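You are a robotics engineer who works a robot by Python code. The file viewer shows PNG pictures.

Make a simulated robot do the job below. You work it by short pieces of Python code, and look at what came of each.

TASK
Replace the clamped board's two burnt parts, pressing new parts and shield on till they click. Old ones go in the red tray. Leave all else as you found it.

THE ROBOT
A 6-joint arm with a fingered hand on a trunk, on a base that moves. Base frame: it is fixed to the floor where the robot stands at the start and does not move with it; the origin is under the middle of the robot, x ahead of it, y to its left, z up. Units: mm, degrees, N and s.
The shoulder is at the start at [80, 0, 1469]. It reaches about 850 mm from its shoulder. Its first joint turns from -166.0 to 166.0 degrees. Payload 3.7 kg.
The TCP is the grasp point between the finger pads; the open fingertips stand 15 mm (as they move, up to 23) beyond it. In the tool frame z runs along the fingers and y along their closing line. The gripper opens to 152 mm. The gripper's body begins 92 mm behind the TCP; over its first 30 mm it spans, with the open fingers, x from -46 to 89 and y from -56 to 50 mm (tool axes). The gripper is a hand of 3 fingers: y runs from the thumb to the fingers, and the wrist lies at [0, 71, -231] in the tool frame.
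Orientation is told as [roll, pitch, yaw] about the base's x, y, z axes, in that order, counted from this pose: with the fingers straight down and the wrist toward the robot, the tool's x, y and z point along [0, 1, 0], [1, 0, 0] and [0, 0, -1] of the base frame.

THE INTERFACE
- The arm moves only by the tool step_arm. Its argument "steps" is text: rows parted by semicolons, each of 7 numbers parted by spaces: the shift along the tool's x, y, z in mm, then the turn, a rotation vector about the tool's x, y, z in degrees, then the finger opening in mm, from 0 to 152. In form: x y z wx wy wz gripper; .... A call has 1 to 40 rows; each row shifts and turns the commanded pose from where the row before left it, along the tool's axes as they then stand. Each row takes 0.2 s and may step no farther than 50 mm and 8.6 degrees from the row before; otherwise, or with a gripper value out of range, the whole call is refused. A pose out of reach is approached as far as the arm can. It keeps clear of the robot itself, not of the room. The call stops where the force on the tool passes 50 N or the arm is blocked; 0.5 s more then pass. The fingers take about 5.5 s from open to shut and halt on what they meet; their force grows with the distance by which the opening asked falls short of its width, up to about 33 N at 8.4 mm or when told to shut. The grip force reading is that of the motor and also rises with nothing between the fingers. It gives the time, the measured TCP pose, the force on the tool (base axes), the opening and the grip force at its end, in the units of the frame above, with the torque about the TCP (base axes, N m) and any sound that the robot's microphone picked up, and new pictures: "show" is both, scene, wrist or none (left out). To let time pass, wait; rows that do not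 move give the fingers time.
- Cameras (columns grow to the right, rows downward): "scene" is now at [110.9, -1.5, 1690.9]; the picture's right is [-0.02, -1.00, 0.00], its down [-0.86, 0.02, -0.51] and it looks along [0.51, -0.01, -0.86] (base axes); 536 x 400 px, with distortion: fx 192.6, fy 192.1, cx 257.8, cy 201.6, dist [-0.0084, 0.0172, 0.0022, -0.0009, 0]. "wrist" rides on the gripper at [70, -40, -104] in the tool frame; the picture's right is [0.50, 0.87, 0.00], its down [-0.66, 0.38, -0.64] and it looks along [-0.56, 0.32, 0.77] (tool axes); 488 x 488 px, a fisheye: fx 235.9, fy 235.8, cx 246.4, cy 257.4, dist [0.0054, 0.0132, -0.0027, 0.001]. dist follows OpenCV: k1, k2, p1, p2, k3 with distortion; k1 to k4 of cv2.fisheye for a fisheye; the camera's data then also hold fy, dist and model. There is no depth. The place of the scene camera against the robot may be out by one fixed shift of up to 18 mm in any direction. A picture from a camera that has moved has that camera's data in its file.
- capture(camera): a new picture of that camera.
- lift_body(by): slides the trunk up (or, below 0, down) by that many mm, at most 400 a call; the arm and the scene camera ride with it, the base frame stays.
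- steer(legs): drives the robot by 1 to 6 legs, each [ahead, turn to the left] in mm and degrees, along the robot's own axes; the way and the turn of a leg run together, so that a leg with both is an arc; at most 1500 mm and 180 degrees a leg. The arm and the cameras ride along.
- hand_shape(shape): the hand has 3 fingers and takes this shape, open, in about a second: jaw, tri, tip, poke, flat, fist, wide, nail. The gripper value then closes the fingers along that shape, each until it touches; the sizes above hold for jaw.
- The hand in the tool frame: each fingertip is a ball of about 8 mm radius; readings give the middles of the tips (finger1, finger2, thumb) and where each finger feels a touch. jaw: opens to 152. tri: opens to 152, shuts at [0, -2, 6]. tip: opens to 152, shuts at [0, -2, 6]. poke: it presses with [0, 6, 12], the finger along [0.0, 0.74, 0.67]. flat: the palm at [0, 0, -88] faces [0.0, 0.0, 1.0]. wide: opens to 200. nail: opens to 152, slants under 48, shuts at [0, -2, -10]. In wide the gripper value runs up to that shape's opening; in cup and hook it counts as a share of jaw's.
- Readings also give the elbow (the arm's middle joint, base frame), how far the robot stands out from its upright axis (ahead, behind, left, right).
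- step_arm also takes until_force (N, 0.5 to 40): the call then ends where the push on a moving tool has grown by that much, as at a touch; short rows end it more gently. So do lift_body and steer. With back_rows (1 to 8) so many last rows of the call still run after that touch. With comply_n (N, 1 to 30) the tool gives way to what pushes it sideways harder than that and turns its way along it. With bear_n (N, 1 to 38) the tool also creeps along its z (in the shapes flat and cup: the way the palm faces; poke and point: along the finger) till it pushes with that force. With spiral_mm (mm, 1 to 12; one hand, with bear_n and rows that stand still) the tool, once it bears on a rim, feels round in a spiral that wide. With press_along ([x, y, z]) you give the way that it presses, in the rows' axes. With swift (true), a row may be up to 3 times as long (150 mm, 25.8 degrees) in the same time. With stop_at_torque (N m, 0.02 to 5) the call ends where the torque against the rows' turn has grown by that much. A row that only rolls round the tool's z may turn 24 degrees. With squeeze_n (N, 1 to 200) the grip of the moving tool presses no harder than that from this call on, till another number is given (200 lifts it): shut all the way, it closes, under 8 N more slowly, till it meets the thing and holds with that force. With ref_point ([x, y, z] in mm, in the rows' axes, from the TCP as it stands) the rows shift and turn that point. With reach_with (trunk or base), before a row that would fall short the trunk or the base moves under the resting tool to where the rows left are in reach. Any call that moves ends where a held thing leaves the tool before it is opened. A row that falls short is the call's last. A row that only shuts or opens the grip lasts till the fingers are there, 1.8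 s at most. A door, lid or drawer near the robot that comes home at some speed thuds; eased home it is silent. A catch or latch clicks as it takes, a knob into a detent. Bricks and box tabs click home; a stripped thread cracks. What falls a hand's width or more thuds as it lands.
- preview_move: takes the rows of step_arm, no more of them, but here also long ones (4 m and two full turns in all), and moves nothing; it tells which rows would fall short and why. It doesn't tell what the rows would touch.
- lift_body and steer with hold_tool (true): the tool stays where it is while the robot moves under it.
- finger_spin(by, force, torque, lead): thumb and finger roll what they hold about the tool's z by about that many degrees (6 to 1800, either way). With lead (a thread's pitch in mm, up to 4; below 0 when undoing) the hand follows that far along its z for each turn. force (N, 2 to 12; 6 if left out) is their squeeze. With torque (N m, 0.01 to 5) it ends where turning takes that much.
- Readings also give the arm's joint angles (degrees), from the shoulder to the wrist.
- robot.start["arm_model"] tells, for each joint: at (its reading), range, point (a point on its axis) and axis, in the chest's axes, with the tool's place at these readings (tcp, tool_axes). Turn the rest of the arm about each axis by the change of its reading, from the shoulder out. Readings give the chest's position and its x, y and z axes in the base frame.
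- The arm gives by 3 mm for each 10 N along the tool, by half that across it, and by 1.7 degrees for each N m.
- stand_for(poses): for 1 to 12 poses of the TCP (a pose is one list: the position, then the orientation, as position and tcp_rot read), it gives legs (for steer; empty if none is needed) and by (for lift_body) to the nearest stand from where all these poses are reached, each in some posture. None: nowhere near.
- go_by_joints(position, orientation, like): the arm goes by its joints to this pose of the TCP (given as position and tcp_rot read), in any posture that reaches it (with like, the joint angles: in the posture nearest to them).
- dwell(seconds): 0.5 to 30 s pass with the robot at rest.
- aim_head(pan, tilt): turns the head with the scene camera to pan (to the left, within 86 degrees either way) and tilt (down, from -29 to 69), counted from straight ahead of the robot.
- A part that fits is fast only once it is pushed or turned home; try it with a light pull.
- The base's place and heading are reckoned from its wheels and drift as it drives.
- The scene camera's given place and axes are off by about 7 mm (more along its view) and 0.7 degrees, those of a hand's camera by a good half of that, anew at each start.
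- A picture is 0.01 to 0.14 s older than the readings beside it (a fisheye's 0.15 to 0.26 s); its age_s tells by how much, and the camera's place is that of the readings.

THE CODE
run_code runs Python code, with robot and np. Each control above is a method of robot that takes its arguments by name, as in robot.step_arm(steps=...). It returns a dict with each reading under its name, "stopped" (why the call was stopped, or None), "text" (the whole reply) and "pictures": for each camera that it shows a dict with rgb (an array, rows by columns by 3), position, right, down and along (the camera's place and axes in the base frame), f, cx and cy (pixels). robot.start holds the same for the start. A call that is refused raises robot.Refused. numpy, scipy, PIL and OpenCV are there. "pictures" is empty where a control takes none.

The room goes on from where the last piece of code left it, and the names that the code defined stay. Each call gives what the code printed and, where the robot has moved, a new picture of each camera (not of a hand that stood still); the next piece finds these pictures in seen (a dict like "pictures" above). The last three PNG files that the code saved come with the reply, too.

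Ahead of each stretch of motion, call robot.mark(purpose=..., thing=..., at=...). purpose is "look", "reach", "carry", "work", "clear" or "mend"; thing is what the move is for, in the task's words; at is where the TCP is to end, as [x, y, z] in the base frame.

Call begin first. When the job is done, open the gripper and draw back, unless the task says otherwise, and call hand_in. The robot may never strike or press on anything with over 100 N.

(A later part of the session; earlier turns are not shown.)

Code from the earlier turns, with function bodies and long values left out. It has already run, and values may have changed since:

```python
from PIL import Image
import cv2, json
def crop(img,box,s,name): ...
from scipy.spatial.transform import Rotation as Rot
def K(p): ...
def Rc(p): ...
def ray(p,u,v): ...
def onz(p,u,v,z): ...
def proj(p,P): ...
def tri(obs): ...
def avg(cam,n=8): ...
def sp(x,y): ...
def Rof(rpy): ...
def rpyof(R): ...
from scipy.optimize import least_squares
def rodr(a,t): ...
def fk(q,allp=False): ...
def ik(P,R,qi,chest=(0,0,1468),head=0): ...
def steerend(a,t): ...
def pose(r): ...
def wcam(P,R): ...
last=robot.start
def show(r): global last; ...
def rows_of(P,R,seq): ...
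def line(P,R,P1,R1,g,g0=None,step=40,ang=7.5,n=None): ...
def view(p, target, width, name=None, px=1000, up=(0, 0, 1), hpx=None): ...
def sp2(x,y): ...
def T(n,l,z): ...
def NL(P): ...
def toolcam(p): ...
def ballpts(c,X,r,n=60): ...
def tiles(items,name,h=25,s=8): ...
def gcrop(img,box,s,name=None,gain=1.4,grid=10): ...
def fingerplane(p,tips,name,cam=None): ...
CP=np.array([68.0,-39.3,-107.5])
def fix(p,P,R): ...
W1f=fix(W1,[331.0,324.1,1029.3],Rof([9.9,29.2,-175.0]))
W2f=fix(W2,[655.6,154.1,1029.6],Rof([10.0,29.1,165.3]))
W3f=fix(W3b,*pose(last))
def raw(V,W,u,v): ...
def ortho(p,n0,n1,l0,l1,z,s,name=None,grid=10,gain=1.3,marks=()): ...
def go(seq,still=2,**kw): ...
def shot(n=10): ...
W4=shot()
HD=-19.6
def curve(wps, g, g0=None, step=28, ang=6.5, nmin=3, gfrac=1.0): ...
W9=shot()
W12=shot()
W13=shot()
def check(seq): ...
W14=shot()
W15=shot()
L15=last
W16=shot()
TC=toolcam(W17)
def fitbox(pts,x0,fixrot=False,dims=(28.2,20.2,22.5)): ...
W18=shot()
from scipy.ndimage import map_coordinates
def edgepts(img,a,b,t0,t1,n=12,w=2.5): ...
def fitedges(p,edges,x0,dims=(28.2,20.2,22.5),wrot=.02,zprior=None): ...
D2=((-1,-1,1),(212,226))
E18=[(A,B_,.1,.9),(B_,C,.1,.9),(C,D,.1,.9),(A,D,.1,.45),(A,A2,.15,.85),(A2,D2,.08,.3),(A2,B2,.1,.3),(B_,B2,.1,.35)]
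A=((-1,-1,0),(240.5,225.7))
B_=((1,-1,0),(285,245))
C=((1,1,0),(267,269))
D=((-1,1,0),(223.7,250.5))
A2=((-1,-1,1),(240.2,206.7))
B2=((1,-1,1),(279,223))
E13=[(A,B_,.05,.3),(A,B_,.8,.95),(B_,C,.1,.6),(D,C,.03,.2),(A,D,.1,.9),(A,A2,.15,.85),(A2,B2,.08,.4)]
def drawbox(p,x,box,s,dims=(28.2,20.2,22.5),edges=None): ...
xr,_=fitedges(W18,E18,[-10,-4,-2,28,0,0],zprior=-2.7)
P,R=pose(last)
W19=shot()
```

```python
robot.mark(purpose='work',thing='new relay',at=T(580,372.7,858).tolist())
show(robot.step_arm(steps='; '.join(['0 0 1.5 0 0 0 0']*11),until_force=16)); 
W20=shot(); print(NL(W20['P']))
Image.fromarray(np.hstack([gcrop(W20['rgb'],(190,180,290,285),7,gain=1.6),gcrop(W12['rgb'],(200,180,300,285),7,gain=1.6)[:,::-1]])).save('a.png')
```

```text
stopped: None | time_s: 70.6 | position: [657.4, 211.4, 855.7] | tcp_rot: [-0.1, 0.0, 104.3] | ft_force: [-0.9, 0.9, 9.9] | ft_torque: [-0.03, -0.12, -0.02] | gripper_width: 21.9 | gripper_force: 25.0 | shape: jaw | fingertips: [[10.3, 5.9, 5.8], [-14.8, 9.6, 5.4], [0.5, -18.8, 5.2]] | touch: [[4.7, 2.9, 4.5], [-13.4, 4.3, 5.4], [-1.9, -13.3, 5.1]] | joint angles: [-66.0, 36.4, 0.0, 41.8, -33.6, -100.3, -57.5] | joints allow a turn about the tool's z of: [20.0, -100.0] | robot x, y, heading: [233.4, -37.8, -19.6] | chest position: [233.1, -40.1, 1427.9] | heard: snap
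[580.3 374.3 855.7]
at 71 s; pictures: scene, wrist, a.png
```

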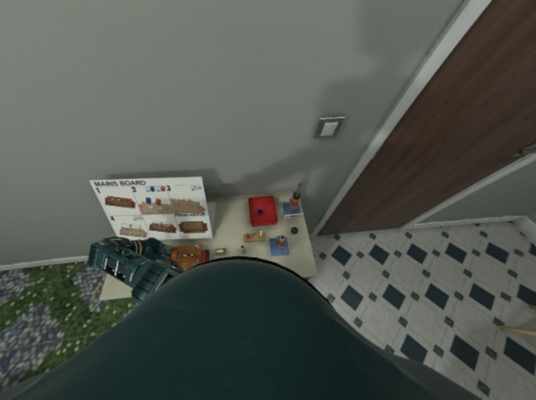

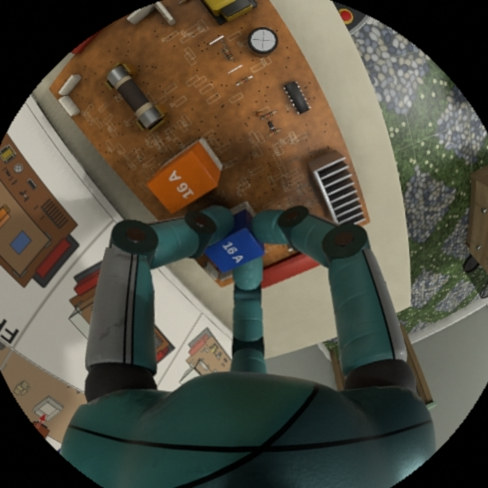

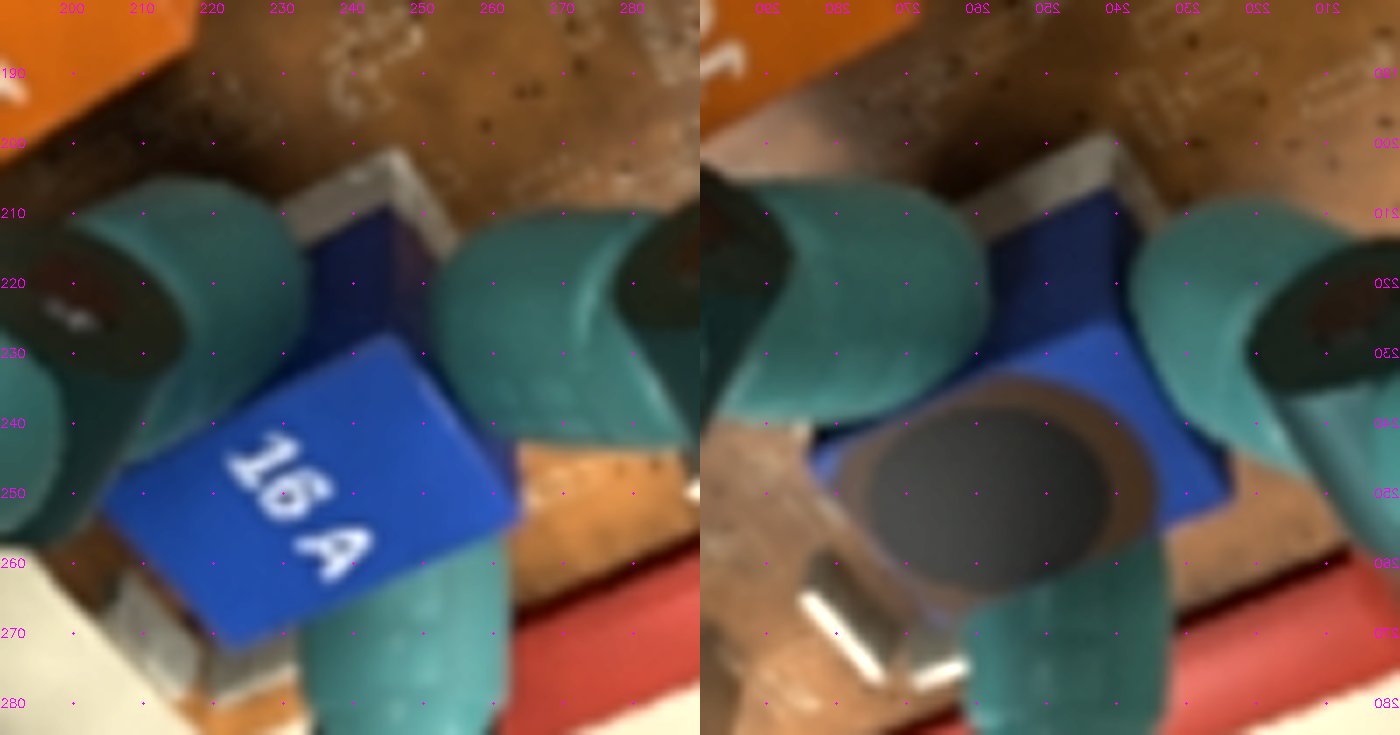

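```python
show(robot.step_arm(steps='0 0 -2.5 0 0 0 0; 0 0 -2 0 0 0 0; 0 0 0 0 0 0 0; 0 0 0 0 0 0 0; 0 0 0 0 0 0 0'))
for i in range(4):
    if last['mean force'][2]<-1.5: break
    show(robot.step_arm(steps='0 0 -0.7 0 0 0 0; 0 0 0 0 0 0 0; 0 0 0 0 0 0 0; 0 0 0 0 0 0 0'))
W21=shot(); print(NL(W21['P']))
Image.fromarray(np.hstack([gcrop(W['rgb'],(190,180,290,285),7,gain=1.6) for W in (W20,W21)])).save('a.png')
Image.fromarray(np.vstack([np.hstack([ortho(W,570,608,245,305,840,12,grid=5) for W in ws]) for ws in ((W4,W13),(W18,W21))])).save('b.png')
view(W1f,T(590,274,840),80,'c.png',px=800,hpx=500);
```

```text
stopped: None | time_s: 72.1 | position: [657.4, 211.3, 856.1] | tcp_rot: [0.2, 0.0, 104.3] | ft_force: [1.1, 3.0, 0.9] | mean force: [1.35, 3.01, 0.93] | ft_torque: [0.02, -0.09, 0.04] | gripper_width: 21.8 | gripper_force: 25.5 | shape: jaw | fingertips: [[10.3, 5.9, 5.8], [-14.8, 9.6, 5.4], [0.5, -18.8, 5.2]] | touch: [[4.6, 3.4, 5.3], [-12.8, 4.2, 5.4], [-2.3, -14.2, 5.3]] | joint angles: [-65.9, 35.7, 0.0, 43.4, -33.6, -101.0, -58.1] | joints allow a turn about the tool's z of: [30.0, -100.0] | robot x, y, heading: [233.5, -37.8, -19.6] | chest position: [234.6, -37.7, 1426.6]
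stopped: None | time_s: 73.4 | position: [657.4, 211.3, 856.1] | tcp_rot: [0.2, 0.0, 104.3] | ft_force: [2.5, 3.3, 0.5] | mean force: [1.5, 3.17, 1.04] | ft_torque: [-0.01, -0.11, -0.02] | gripper_width: 21.8 | gripper_force: 25.1 | shape: jaw | fingertips: [[10.3, 5.9, 5.8], [-14.8, 9.6, 5.4], [0.5, -18.8, 5.2]] | touch: [[4.9, 3.5, 4.5], [-13.2, 3.8, 5.1], [-2.2, -14.3, 5.3]] | joint angles: [-65.9, 35.7, 0.0, 43.3, -33.6, -101.0, -58.1] | joints allow a turn about the tool's z of: [30.0, -100.0] | robot x, y, heading: [233.4, -37.8, -19.6] | chest position: [234.6, -37.7, 1426.6]
stopped: None | time_s: 74.7 | position: [657.2, 211.8, 856.0] | tcp_rot: [0.3, 0.0, 104.2] | ft_force: [1.1, 2.4, -1.8] | mean force: [1.82, 3.57, -1.44] | ft_torque: [0.0, -0.07, -0.03] | gripper_width: 21.9 | gripper_force: 24.7 | shape: jaw | fingertips: [[10.3, 5.9, 5.8], [-14.8, 9.6, 5.4], [0.5, -18.8, 5.2]] | touch: [[5.3, 3.1, 4.9], [-12.8, 4.0, 5.2], [-1.6, -14.1, 5.3]] | joint angles: [-65.9, 35.8, 0.0, 43.3, -33.6, -101.1, -58.2] | joints allow a turn about the tool's z of: [30.0, -100.0] | robot x, y, heading: [233.5, -37.8, -19.6] | chest position: [235.0, -37.7, 1426.6]
stopped: None | time_s: 76.0 | position: [657.1, 211.8, 856.1] | tcp_rot: [0.4, 0.1, 104.2] | ft_force: [1.8, 3.2, -3.1] | mean force: [1.98, 2.58, -3.41] | ft_torque: [0.0, -0.13, 0.01] | gripper_width: 21.8 | gripper_force: 25.2 | shape: jaw | fingertips: [[10.3, 5.9, 5.8], [-14.8, 9.6, 5.4], [0.5, -18.8, 5.2]] | touch: [[5.2, 3.5, 5.3], [-12.8, 4.3, 4.9], [-1.2, -14.3, 4.6]] | joint angles: [-65.9, 35.8, 0.0, 43.4, -33.6, -101.2, -58.3] | joints allow a turn about the tool's z of: [30.0, -100.0] | robot x, y, heading: [233.5, -37.8, -19.6] | chest position: [235.3, -37.6, 1428.4]
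[579.9 374.7 856.1]
at 76 s; pictures: scene, wrist, a.png, b.png, c.png
```

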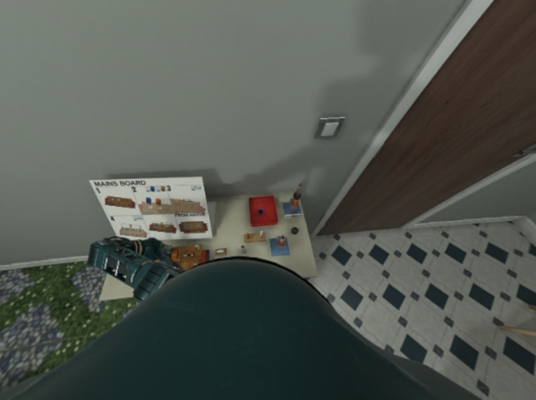

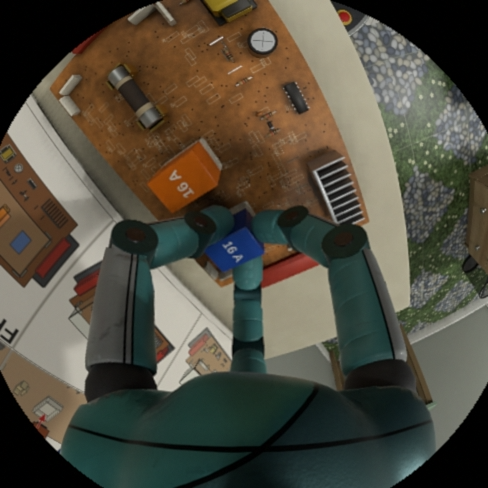

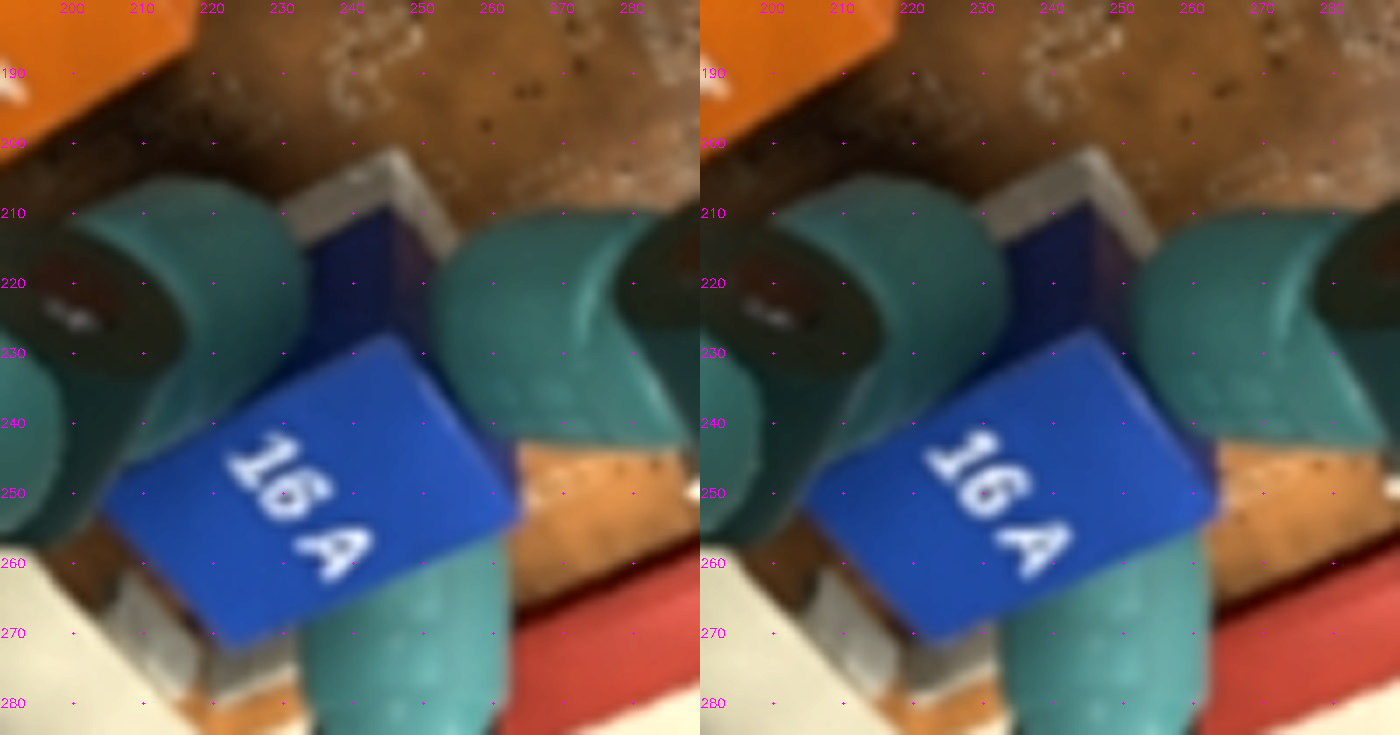

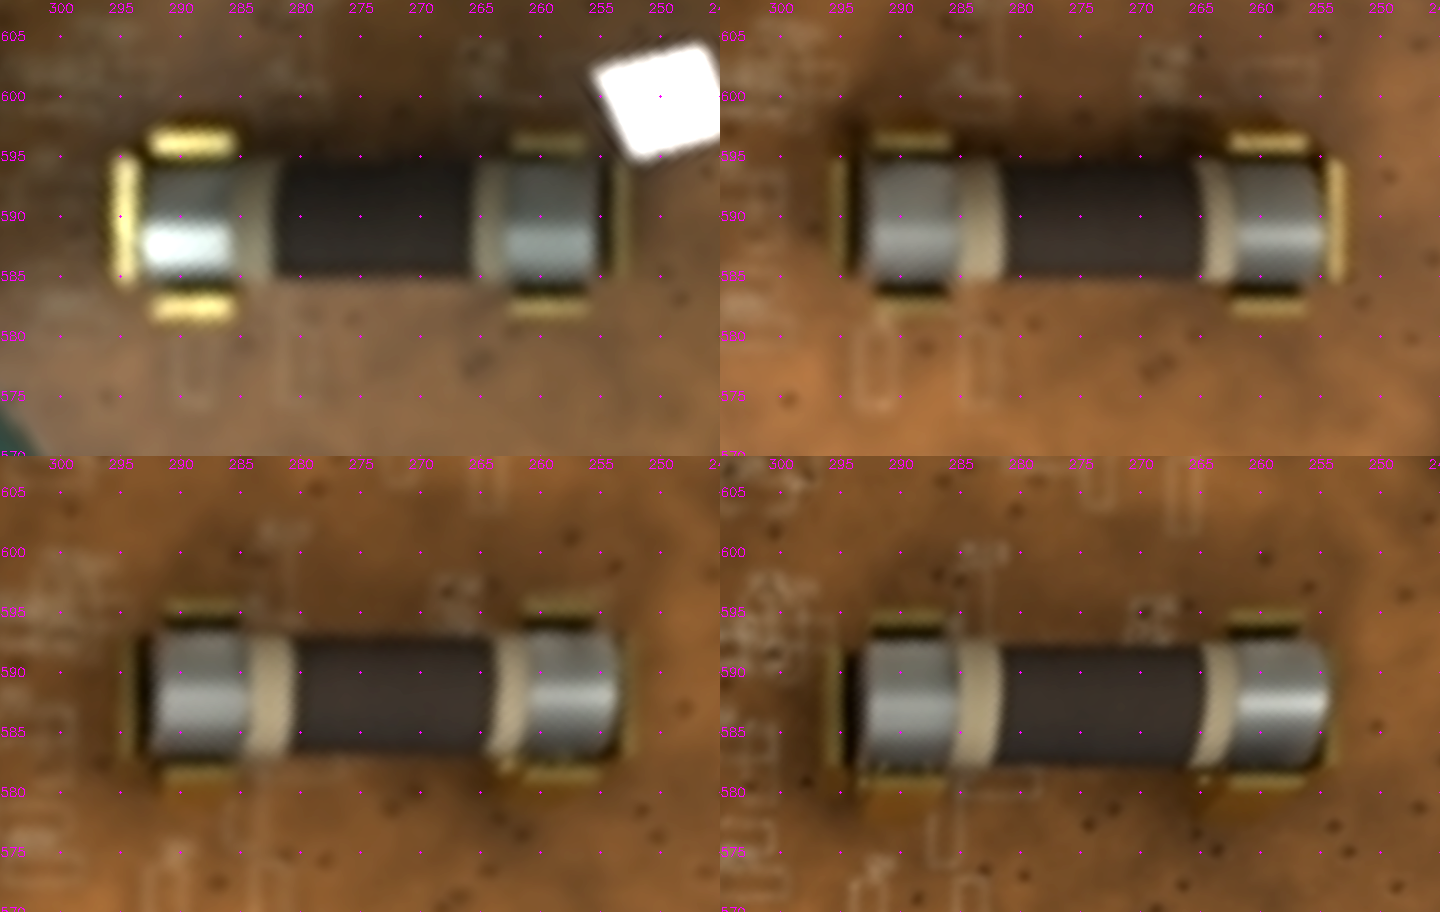

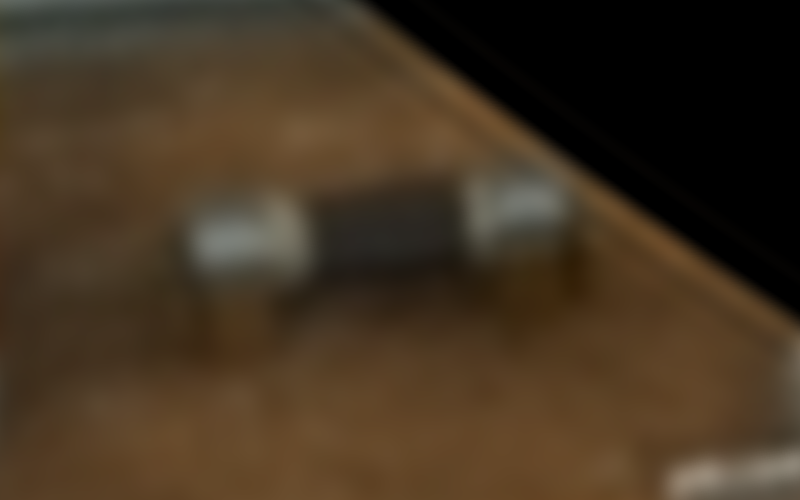

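```python
def sweep(Wa,Wb,n0,n1,l0,l1,zs,s=3):
    out=[]
    for z in zs:
        a,b=[cv2.cvtColor(ortho(W,n0,n1,l0,l1,z,s,grid=0,gain=1),cv2.COLOR_RGB2GRAY).astype(np.float32) for W in (Wa,Wb)]
        a-=cv2.GaussianBlur(a,(0,0),8); b-=cv2.GaussianBlur(b,(0,0),8); m=12
        r=cv2.matchTemplate(a,b[m:-m,m:-m],cv2.TM_CCOEFF_NORMED); _,v,_,loc=cv2.minMaxLoc(cv2.resize(r,None,fx=5,fy=5,interpolation=cv2.INTER_CUBIC))
        out.append((z,round(v,2),round(((loc[1]-2)/5-m)/s,1),round(((loc[0]-2)/5-m)/s,1)))
    return out
print(sweep(W13,W18,545,578,255,310,[825,827,829,831]))
print(sweep(W13,W4,545,578,255,300,[825,827,829,831]))
print(sweep(W13,W21,545,578,255,310,[825,827,829,831]))
Image.fromarray(np.hstack([ortho(W,510,640,185,245,843,5,grid=10) for W in (W2f,W4,W13,W18,W9)])).save('a.png')
```

```text
[(825, 0.96, 1.1, -0.9), (827, 0.96, 0.1, -0.9), (829, 0.96, -0.9, -0.9), (831, 0.96, -2.1, -0.9)]
[(825, 0.76, -0.1, 1.2), (827, 0.74, -0.1, 0.5), (829, 0.69, 0.0, -0.1), (831, 0.63, 0.1, -0.7)]
[(825, 0.88, 0.7, -0.1), (827, 0.89, -0.5, 0.1), (829, 0.9, -1.5, 0.1), (831, 0.89, -2.7, 0.2)]
at 76 s; pictures: a.png
```

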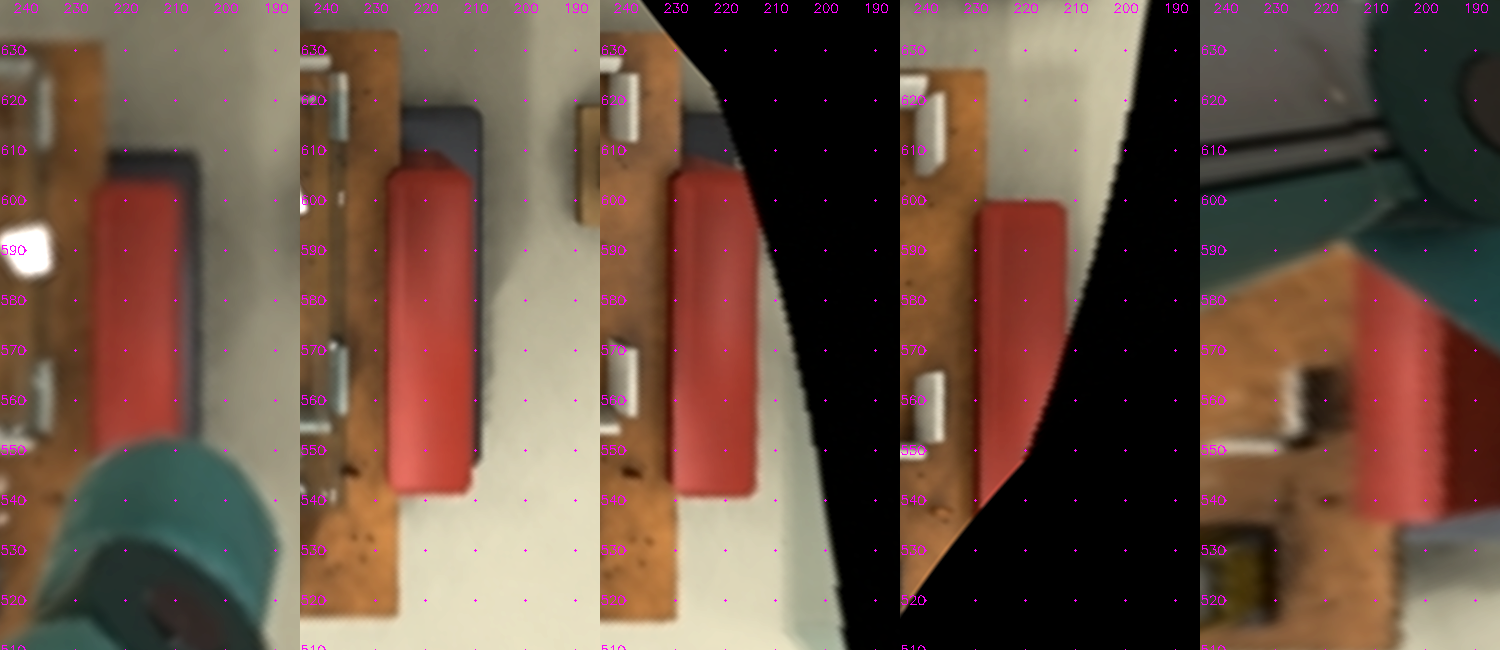

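```python
P,R=pose(last)
d=R.T@T(0.5,1.4,-0.6)
robot.mark(purpose='clear',thing='new relay',at=T(580,374,897).tolist())
show(robot.step_arm(steps=f'{d[0]:.2f} {d[1]:.2f} {d[2]:.2f} 0 0 0 31; 0 0 0 0 0 0 31; 0 0 0 0 0 0 31; 0 0 0 0 0 0 31'))
print(NL(np.array(last['position'])))
```

```text
stopped: None | time_s: 77.3 | position: [657.3, 211.3, 857.0] | tcp_rot: [0.4, 0.1, 104.2] | ft_force: [-1.2, 0.2, -0.4] | mean force: [-0.36, 0.38, -0.06] | ft_torque: [-0.01, -0.04, -0.01] | gripper_width: 30.5 | gripper_force: 0.1 | shape: jaw | fingertips: [[18.4, 10.8, 6.0], [-20.2, 11.0, 4.8], [0.0, -23.7, 5.1]] | joint angles: [-65.9, 36.1, 0.0, 42.8, -33.6, -101.1, -58.2] | joints allow a turn about the tool's z of: [30.0, -100.0] | robot x, y, heading: [233.4, -37.8, -19.6] | chest position: [233.0, -38.8, 1426.3]
[580.2 374.2 857. ]
at 77 s; pictures: scene, wrist
```

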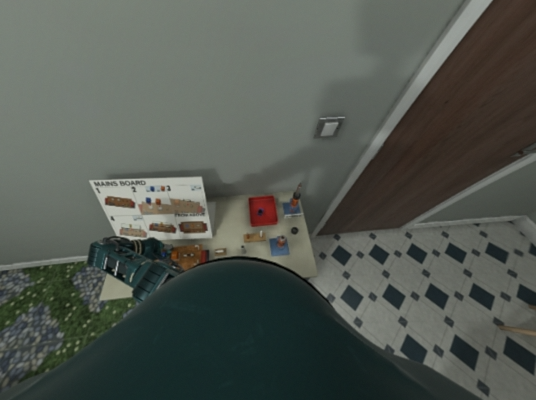

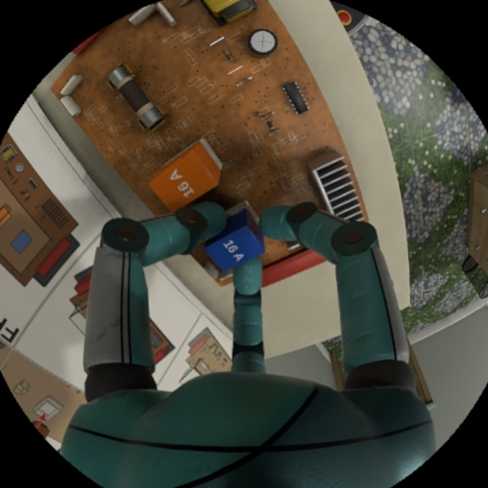

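```python
show(robot.lift_body(by=42))
R75=Rof([0,0,75])
seq=curve([(T(586,300,892),Rof([0,0,88])),(T(589,268,874),Rof([0,0,77])),(T(589,264,860),R75)],31,step=20)
assert check(seq+[(T(589,264,842),R75,31)])<1
robot.mark(purpose='reach',thing='burnt fuse',at=T(589,264,843).tolist())
go(seq,still=3)
W22=shot(); gcrop(W22['rgb'],(160,140,340,320),6,'a.png',gain=1.5)
Image.fromarray(np.hstack([ortho(W,565,613,245,305,837,12,grid=5) for W in (W13,W22)])).save('b.png')
```

```text
stopped: None | time_s: 78.4 | position: [657.4, 211.8, 898.5] | tcp_rot: [0.4, 0.1, 104.2] | ft_force: [-0.5, 0.4, -0.1] | ft_torque: [0.01, 0.02, 0.01] | gripper_width: 30.7 | gripper_force: 0.0 | shape: jaw | fingertips: [[19.4, 11.9, 6.2], [-19.8, 12.0, 6.7], [-0.4, -23.3, 6.5]] | joint angles: [-65.9, 36.0, 0.0, 43.0, -33.6, -101.1, -58.3] | robot x, y, heading: [233.5, -37.8, -19.6] | chest position: [234.4, -39.5, 1469.3]
worst 0.0 [ -65.2   22.8    0.    45.4  -33.3 -113.2  -57.8] [ -54.    34.7    0.    62.4  -25.7 -102.6  -40.7]
stopped: None | time_s: 80.9 | position: [636.7, 103.3, 859.6] | tcp_rot: [0.0, -0.3, 75.2] | ft_force: [0.0, -0.1, 0.6] | mean force: [-0.01, 0.06, -0.4] | ft_torque: [0.01, 0.02, -0.01] | gripper_width: 30.7 | gripper_force: 0.0 | shape: jaw | fingertips: [[19.4, 11.9, 6.2], [-19.8, 12.0, 6.7], [-0.4, -23.3, 6.5]] | joint angles: [-54.0, 23.0, 0.0, 57.6, -26.5, -110.6, -43.7] | joints allow a turn about the tool's z of: [20.0, -120.0] | robot x, y, heading: [233.4, -37.8, -19.6] | chest position: [234.0, -39.8, 1469.3]
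NL [588.3 264.6 859.6]
at 81 s; pictures: scene, wrist, a.png, b.png
```

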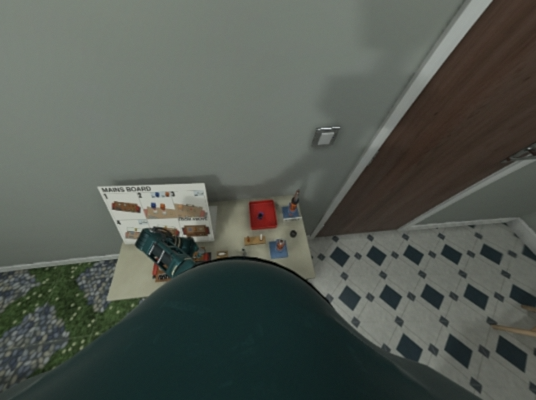

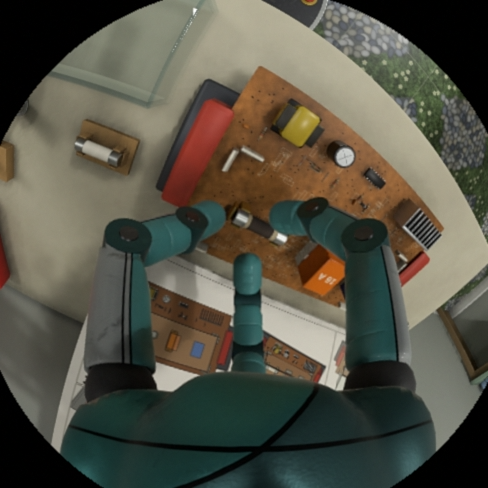

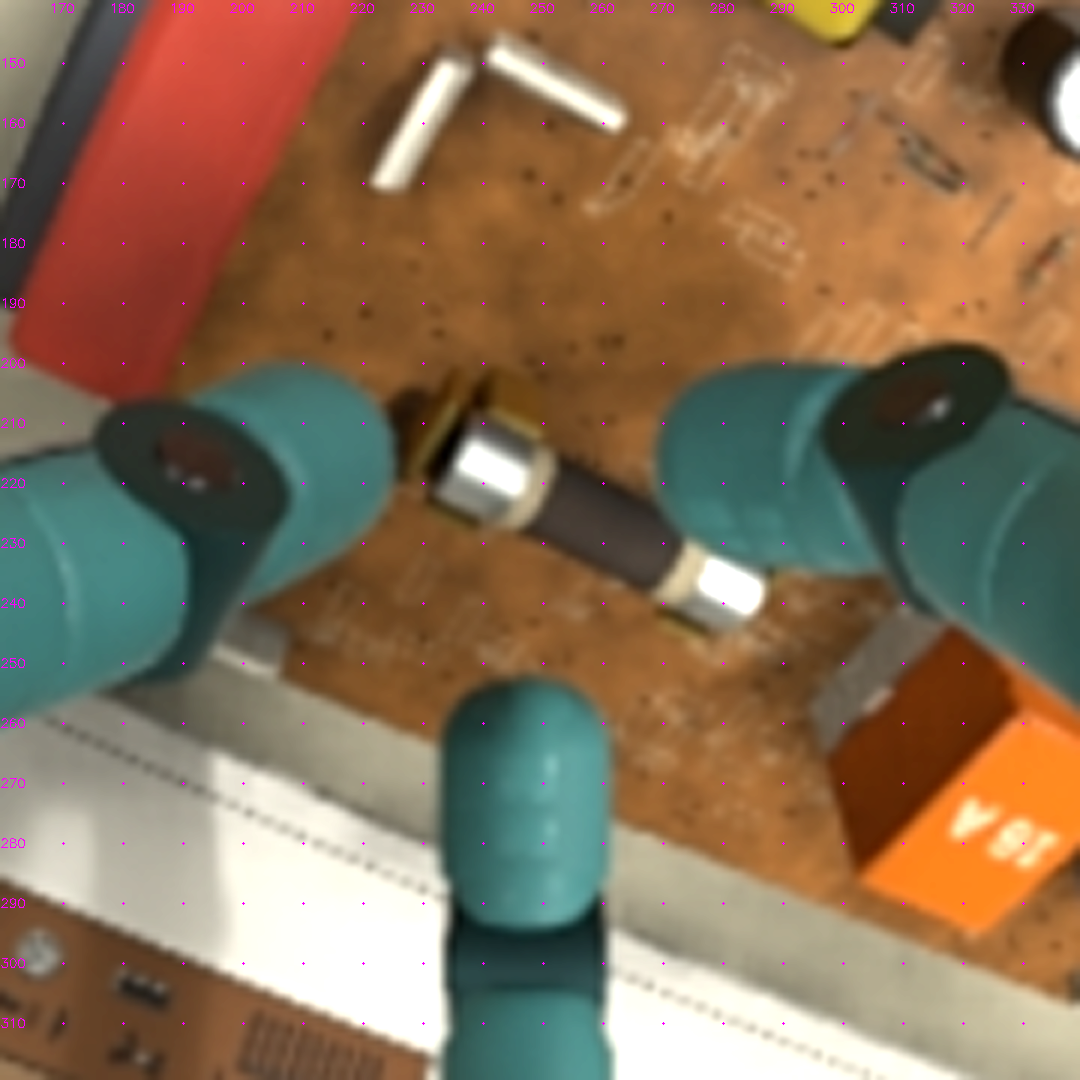

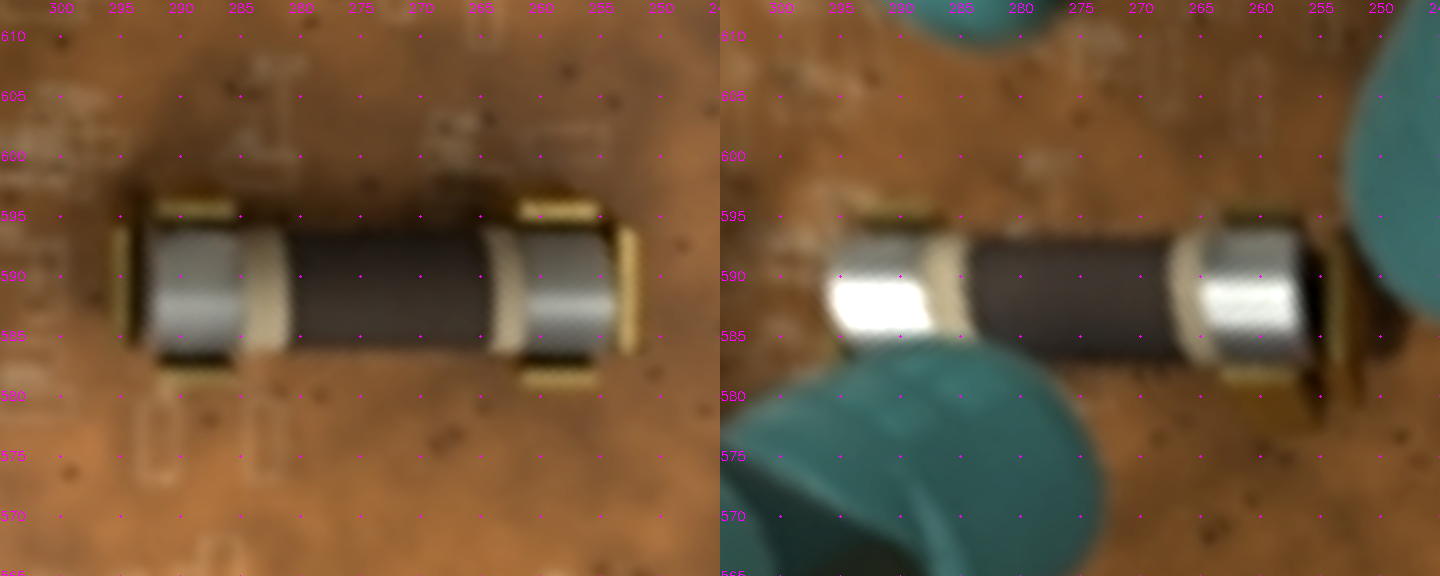

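```python
P,R=pose(last)
go(curve([(T(588.4,264.2,842.6),R)],31,step=6),still=1,until_force=3)
W23=shot(); L23=last
robot.mark(purpose='work',thing='burnt fuse',at=T(588.4,264.2,843).tolist())
show(robot.step_arm(steps='; '.join(['0 0 0 0 0 0 0']*4),squeeze_n=20))
W24=shot(); print(NL(W24['P']))
Image.fromarray(np.hstack([gcrop(W['rgb'],(190,180,310,290),6) for W in (W23,W24)])).save('a.png')
```

```text
stopped: stopped in row 5: the force on the tool changed by as much as was asked; the commanded pose now lies on the row's line, as far along as the tool got | time_s: 82.6 | position: [637.0, 101.5, 844.8] | tcp_rot: [0.0, -0.2, 75.2] | ft_force: [-0.9, -0.3, 0.9] | ft_torque: [-0.03, 0.03, 0.0] | gripper_width: 30.7 | gripper_force: 0.1 | shape: jaw | fingertips: [[19.4, 11.9, 6.2], [-19.8, 12.0, 6.7], [-0.4, -23.3, 6.5]] | touch: [None, None, [-1.0, -25.9, 16.0]] | joint angles: [-54.0, 24.2, 0.0, 52.0, -25.9, -106.7, -41.7] | joints allow a turn about the tool's z of: [220.0, -120.0] | robot x, y, heading: [233.5, -37.8, -19.6] | chest position: [234.1, -39.7, 1469.3] | stopped in row 5: the force on the tool changed by as much as was asked; the commanded pose now lies on the row's line, as far along as the tool got
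NL [589.  262.9 844.8]
stopped: None | time_s: 84.5 | position: [635.7, 100.2, 843.3] | tcp_rot: [0.2, -0.2, 75.2] | ft_force: [-0.2, -3.7, 0.6] | mean force: [-0.05, -1.75, 0.95] | ft_torque: [-0.07, -0.02, 0.01] | gripper_width: 13.9 | gripper_force: 20.1 | shape: jaw | fingertips: [[10.0, 5.8, 4.5], [-11.7, 6.0, 5.5], [0.5, -13.6, 5.0]] | touch: [[5.3, 4.8, 5.1], [-5.6, 5.2, 4.4], [0.2, -8.4, 6.4]] | joint angles: [-53.9, 24.1, 0.0, 51.9, -25.9, -106.6, -41.6] | joints allow a turn about the tool's z of: [220.0, -120.0] | robot x, y, heading: [233.5, -37.8, -19.6] | chest position: [234.1, -39.6, 1470.0]
[588.1 261.3 843.3]
at 85 s; pictures: scene, wrist, a.png
```

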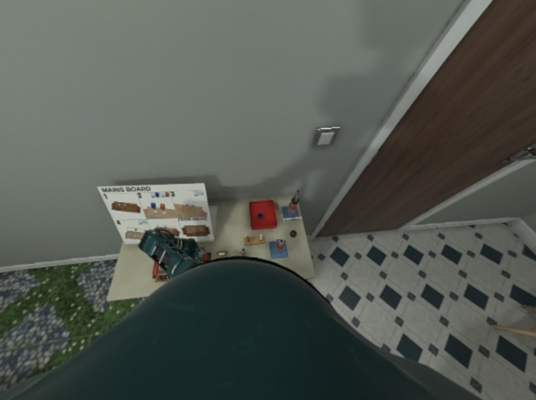

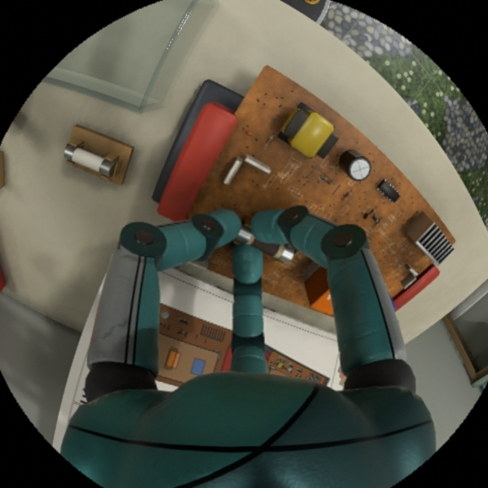

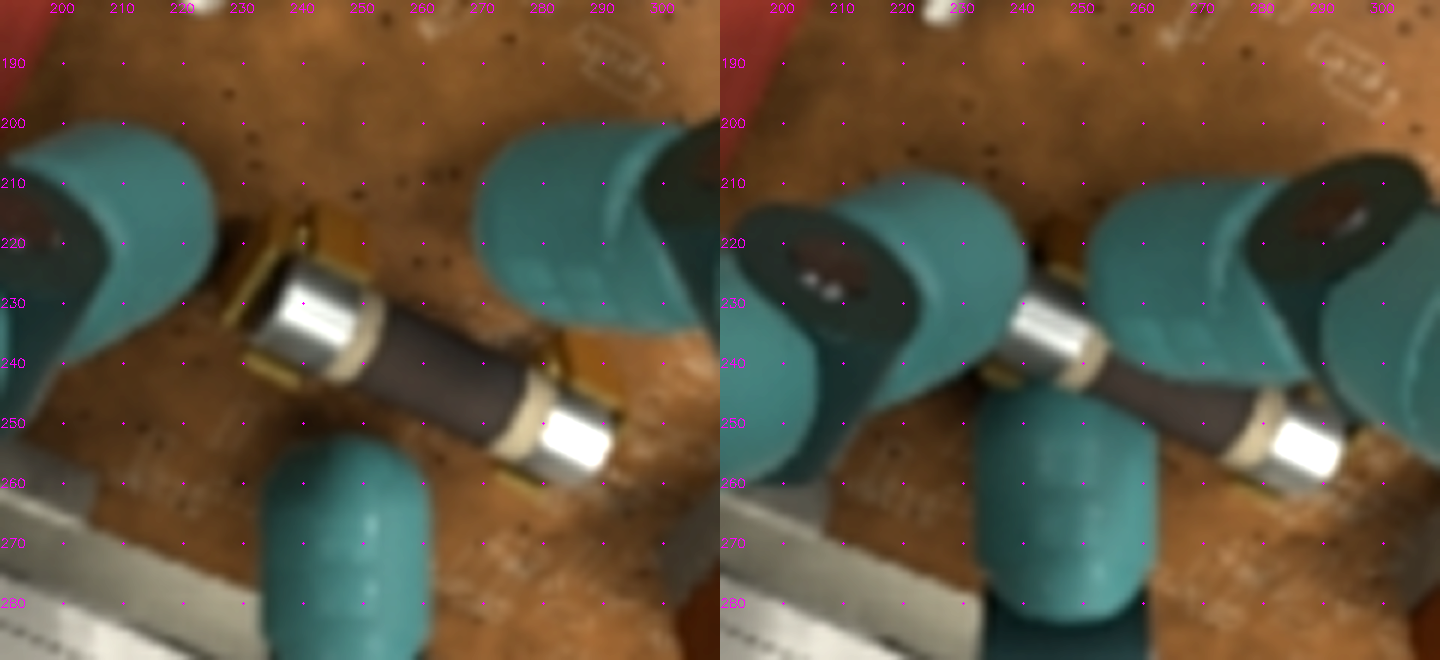

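```python
robot.mark(purpose='work',thing='burnt fuse',at=T(588.4,262,865).tolist())
show(robot.step_arm(steps='; '.join(f'0 0 {-d} 0 0 0 0' for d in (1.5,1.5,2,2,2,3,4,4,2,0,0,0))))
W25=shot(); print(NL(W25['P']))
gcrop(W25['rgb'],(180,170,320,300),7,'a.png');
```

```text
stopped: None | time_s: 87.4 | position: [635.2, 101.6, 866.2] | tcp_rot: [0.1, -0.3, 75.2] | ft_force: [0.5, -0.1, -0.1] | mean force: [-0.01, 0.05, 0.16] | ft_torque: [-0.01, 0.04, 0.04] | gripper_width: 11.8 | gripper_force: 14.0 | shape: jaw | fingertips: [[9.0, 4.5, 4.4], [-8.9, 5.5, 5.2], [0.2, -8.9, 3.2]] | touch: [[3.6, 6.1, 11.3], [-5.5, 5.8, 9.9], [-0.7, -3.2, 5.5]] | joint angles: [-54.0, 22.4, 0.0, 59.9, -26.8, -112.1, -44.5] | joints allow a turn about the tool's z of: [10.0, -120.0] | robot x, y, heading: [233.5, -37.8, -19.6] | chest position: [234.5, -39.5, 1469.6] | heard: pop
[587.3 262.5 866.2]
at 87 s; pictures: scene, wrist, a.png
```

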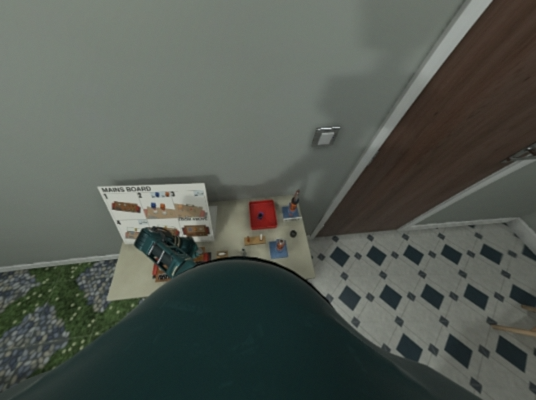

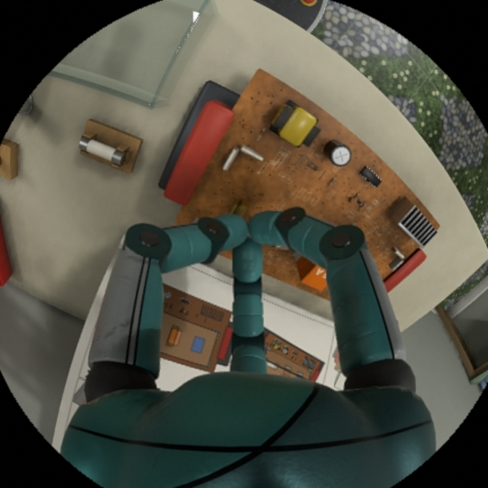

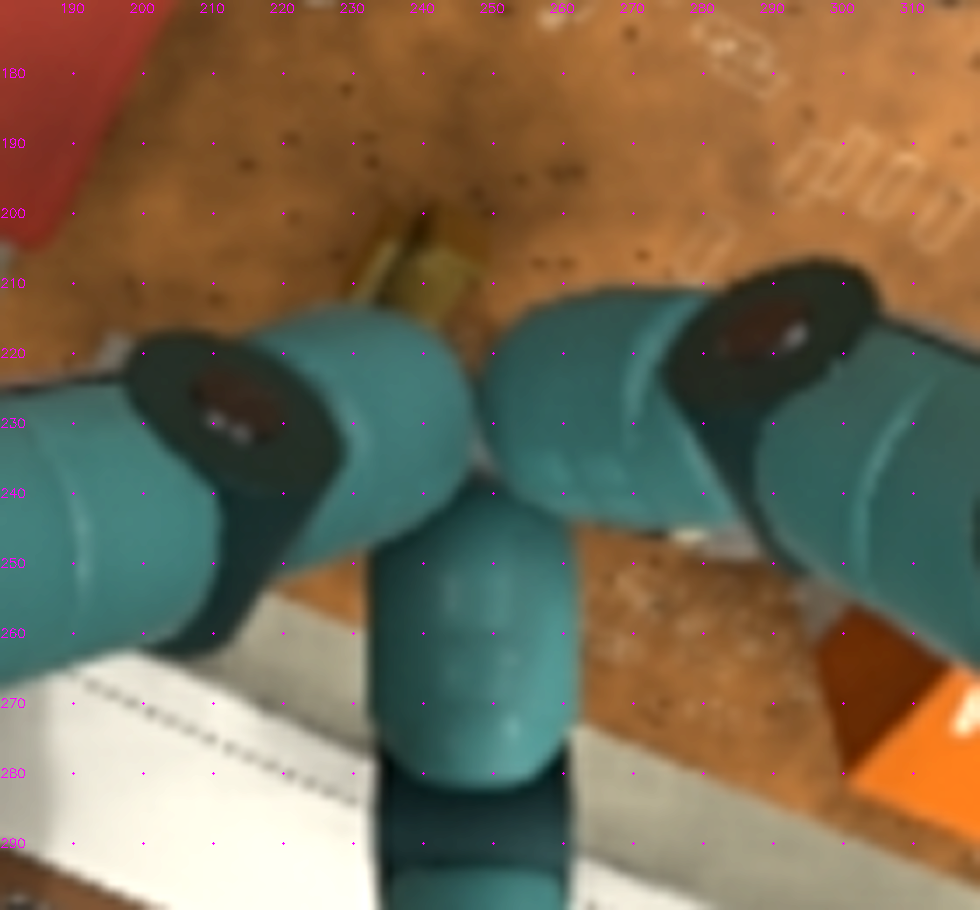

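```python
show(robot.dwell(seconds=1.5))
W26=shot()
Image.fromarray(np.hstack([gcrop(W['rgb'],(220,205,310,275),8,gain=1.7) for W in (W25,W26)])).save('a.png')
Image.fromarray(np.vstack([np.hstack([ortho(W,578,622,115,180,813,10,grid=5) for W in ws]) for ws in ((W3f,W9),(W24,W26))])).save('b.png')
```

```text
stopped: None | time_s: 88.9 | position: [635.3, 101.6, 866.2] | tcp_rot: [0.1, -0.3, 75.2] | ft_force: [-0.3, -0.3, -0.2] | mean force: [-0.11, 0.19, -0.05] | ft_torque: [0.01, -0.01, -0.01] | gripper_width: 11.8 | gripper_force: 14.0 | shape: jaw | fingertips: [[9.0, 4.5, 4.4], [-8.9, 5.5, 5.2], [-0.1, -10.2, 4.0]] | touch: [[3.8, 5.9, 10.9], [-5.0, 7.0, 10.2], [-0.2, -3.3, 5.0]] | joint angles: [-54.0, 22.4, 0.0, 59.9, -26.8, -112.1, -44.5] | robot x, y, heading: [233.4, -37.8, -19.6] | chest position: [234.6, -39.5, 1469.6]
at 89 s; pictures: scene, wrist, a.png, b.png
```

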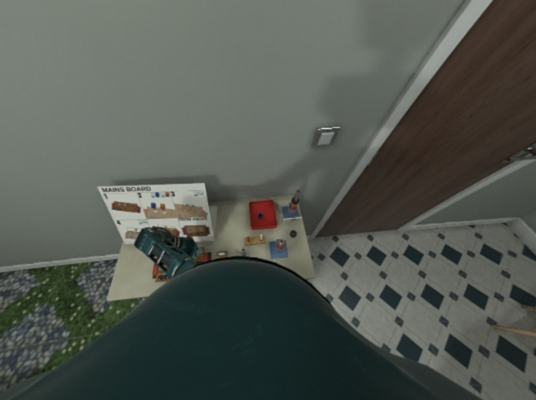

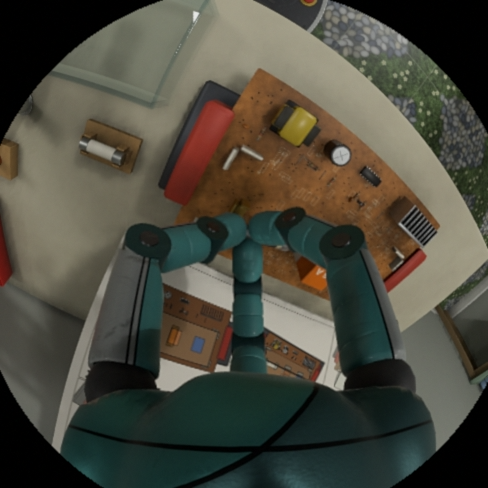

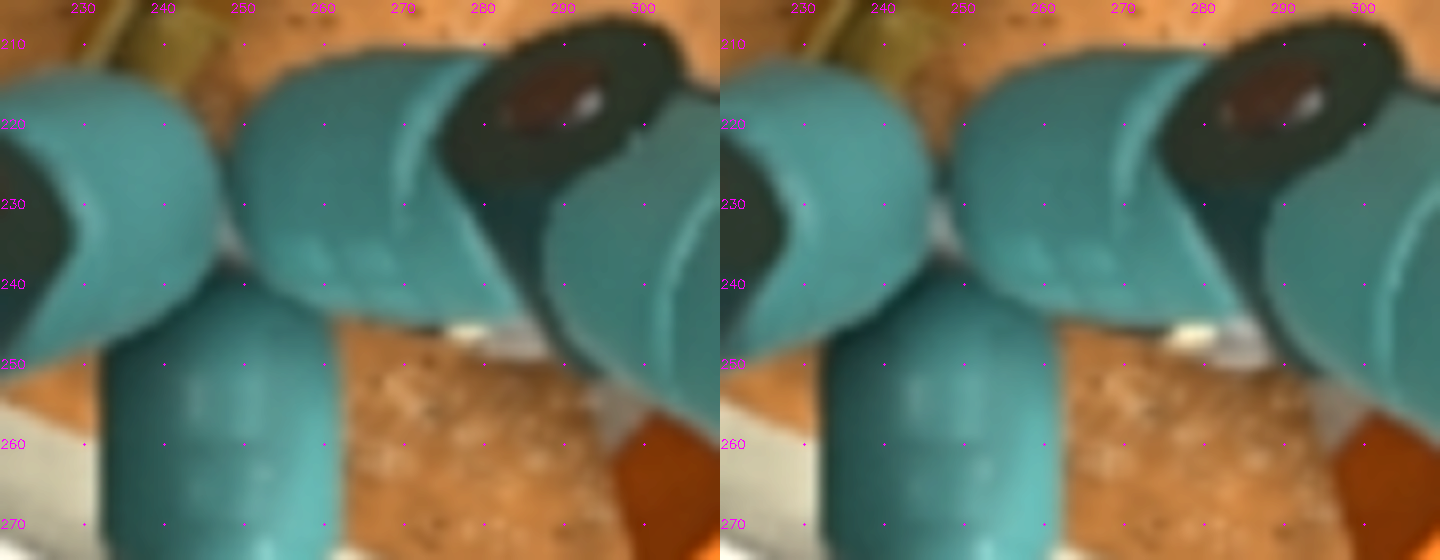

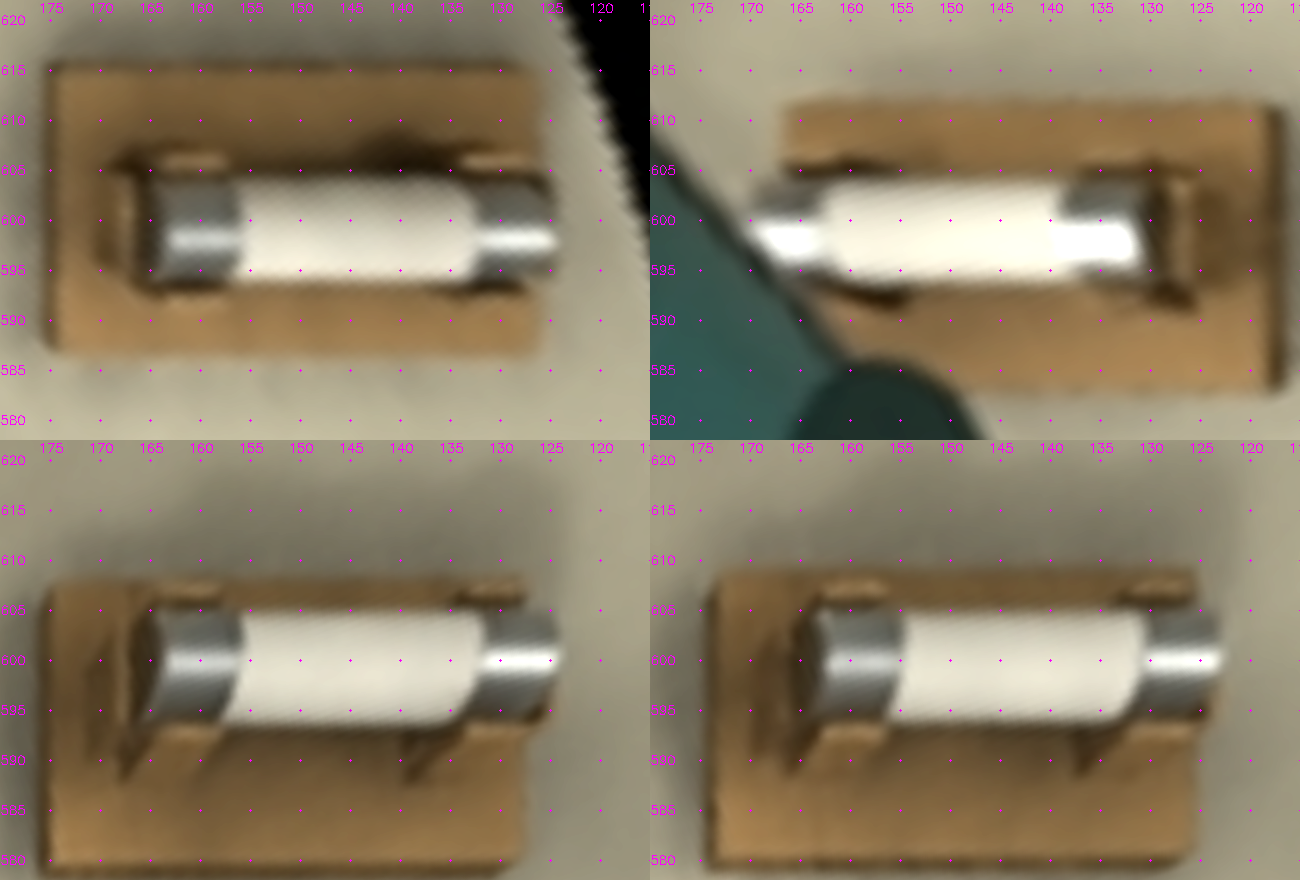

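```python
Image.fromarray(np.hstack([ortho(W,690,890,-140,30,824,3,grid=10,gain=1.6) for W in (W14,W15,W16)])).save('a.png')
CH=np.array(last['chest position'])
for y in (120,125,130,135): print(y,*ik(T(822,-58,822),Rof([0,0,y]),L15['joint angles'],CH,HD))
```

```text
120 [ -1.4  41.3   0.   13.5 -52.  -32.3 -98.6] 8.916487634449904
125 [  -0.8   41.1    0.    13.5  -50.5  -29.1 -104.1] 6.630656308270948
130 [  -0.2   41.     0.    13.5  -48.   -25.8 -110.6] 4.601257773610733
135 [   0.4   40.9    0.    13.5  -44.3  -22.7 -118.4] 2.8608563371135864
at 89 s; pictures: a.png
```

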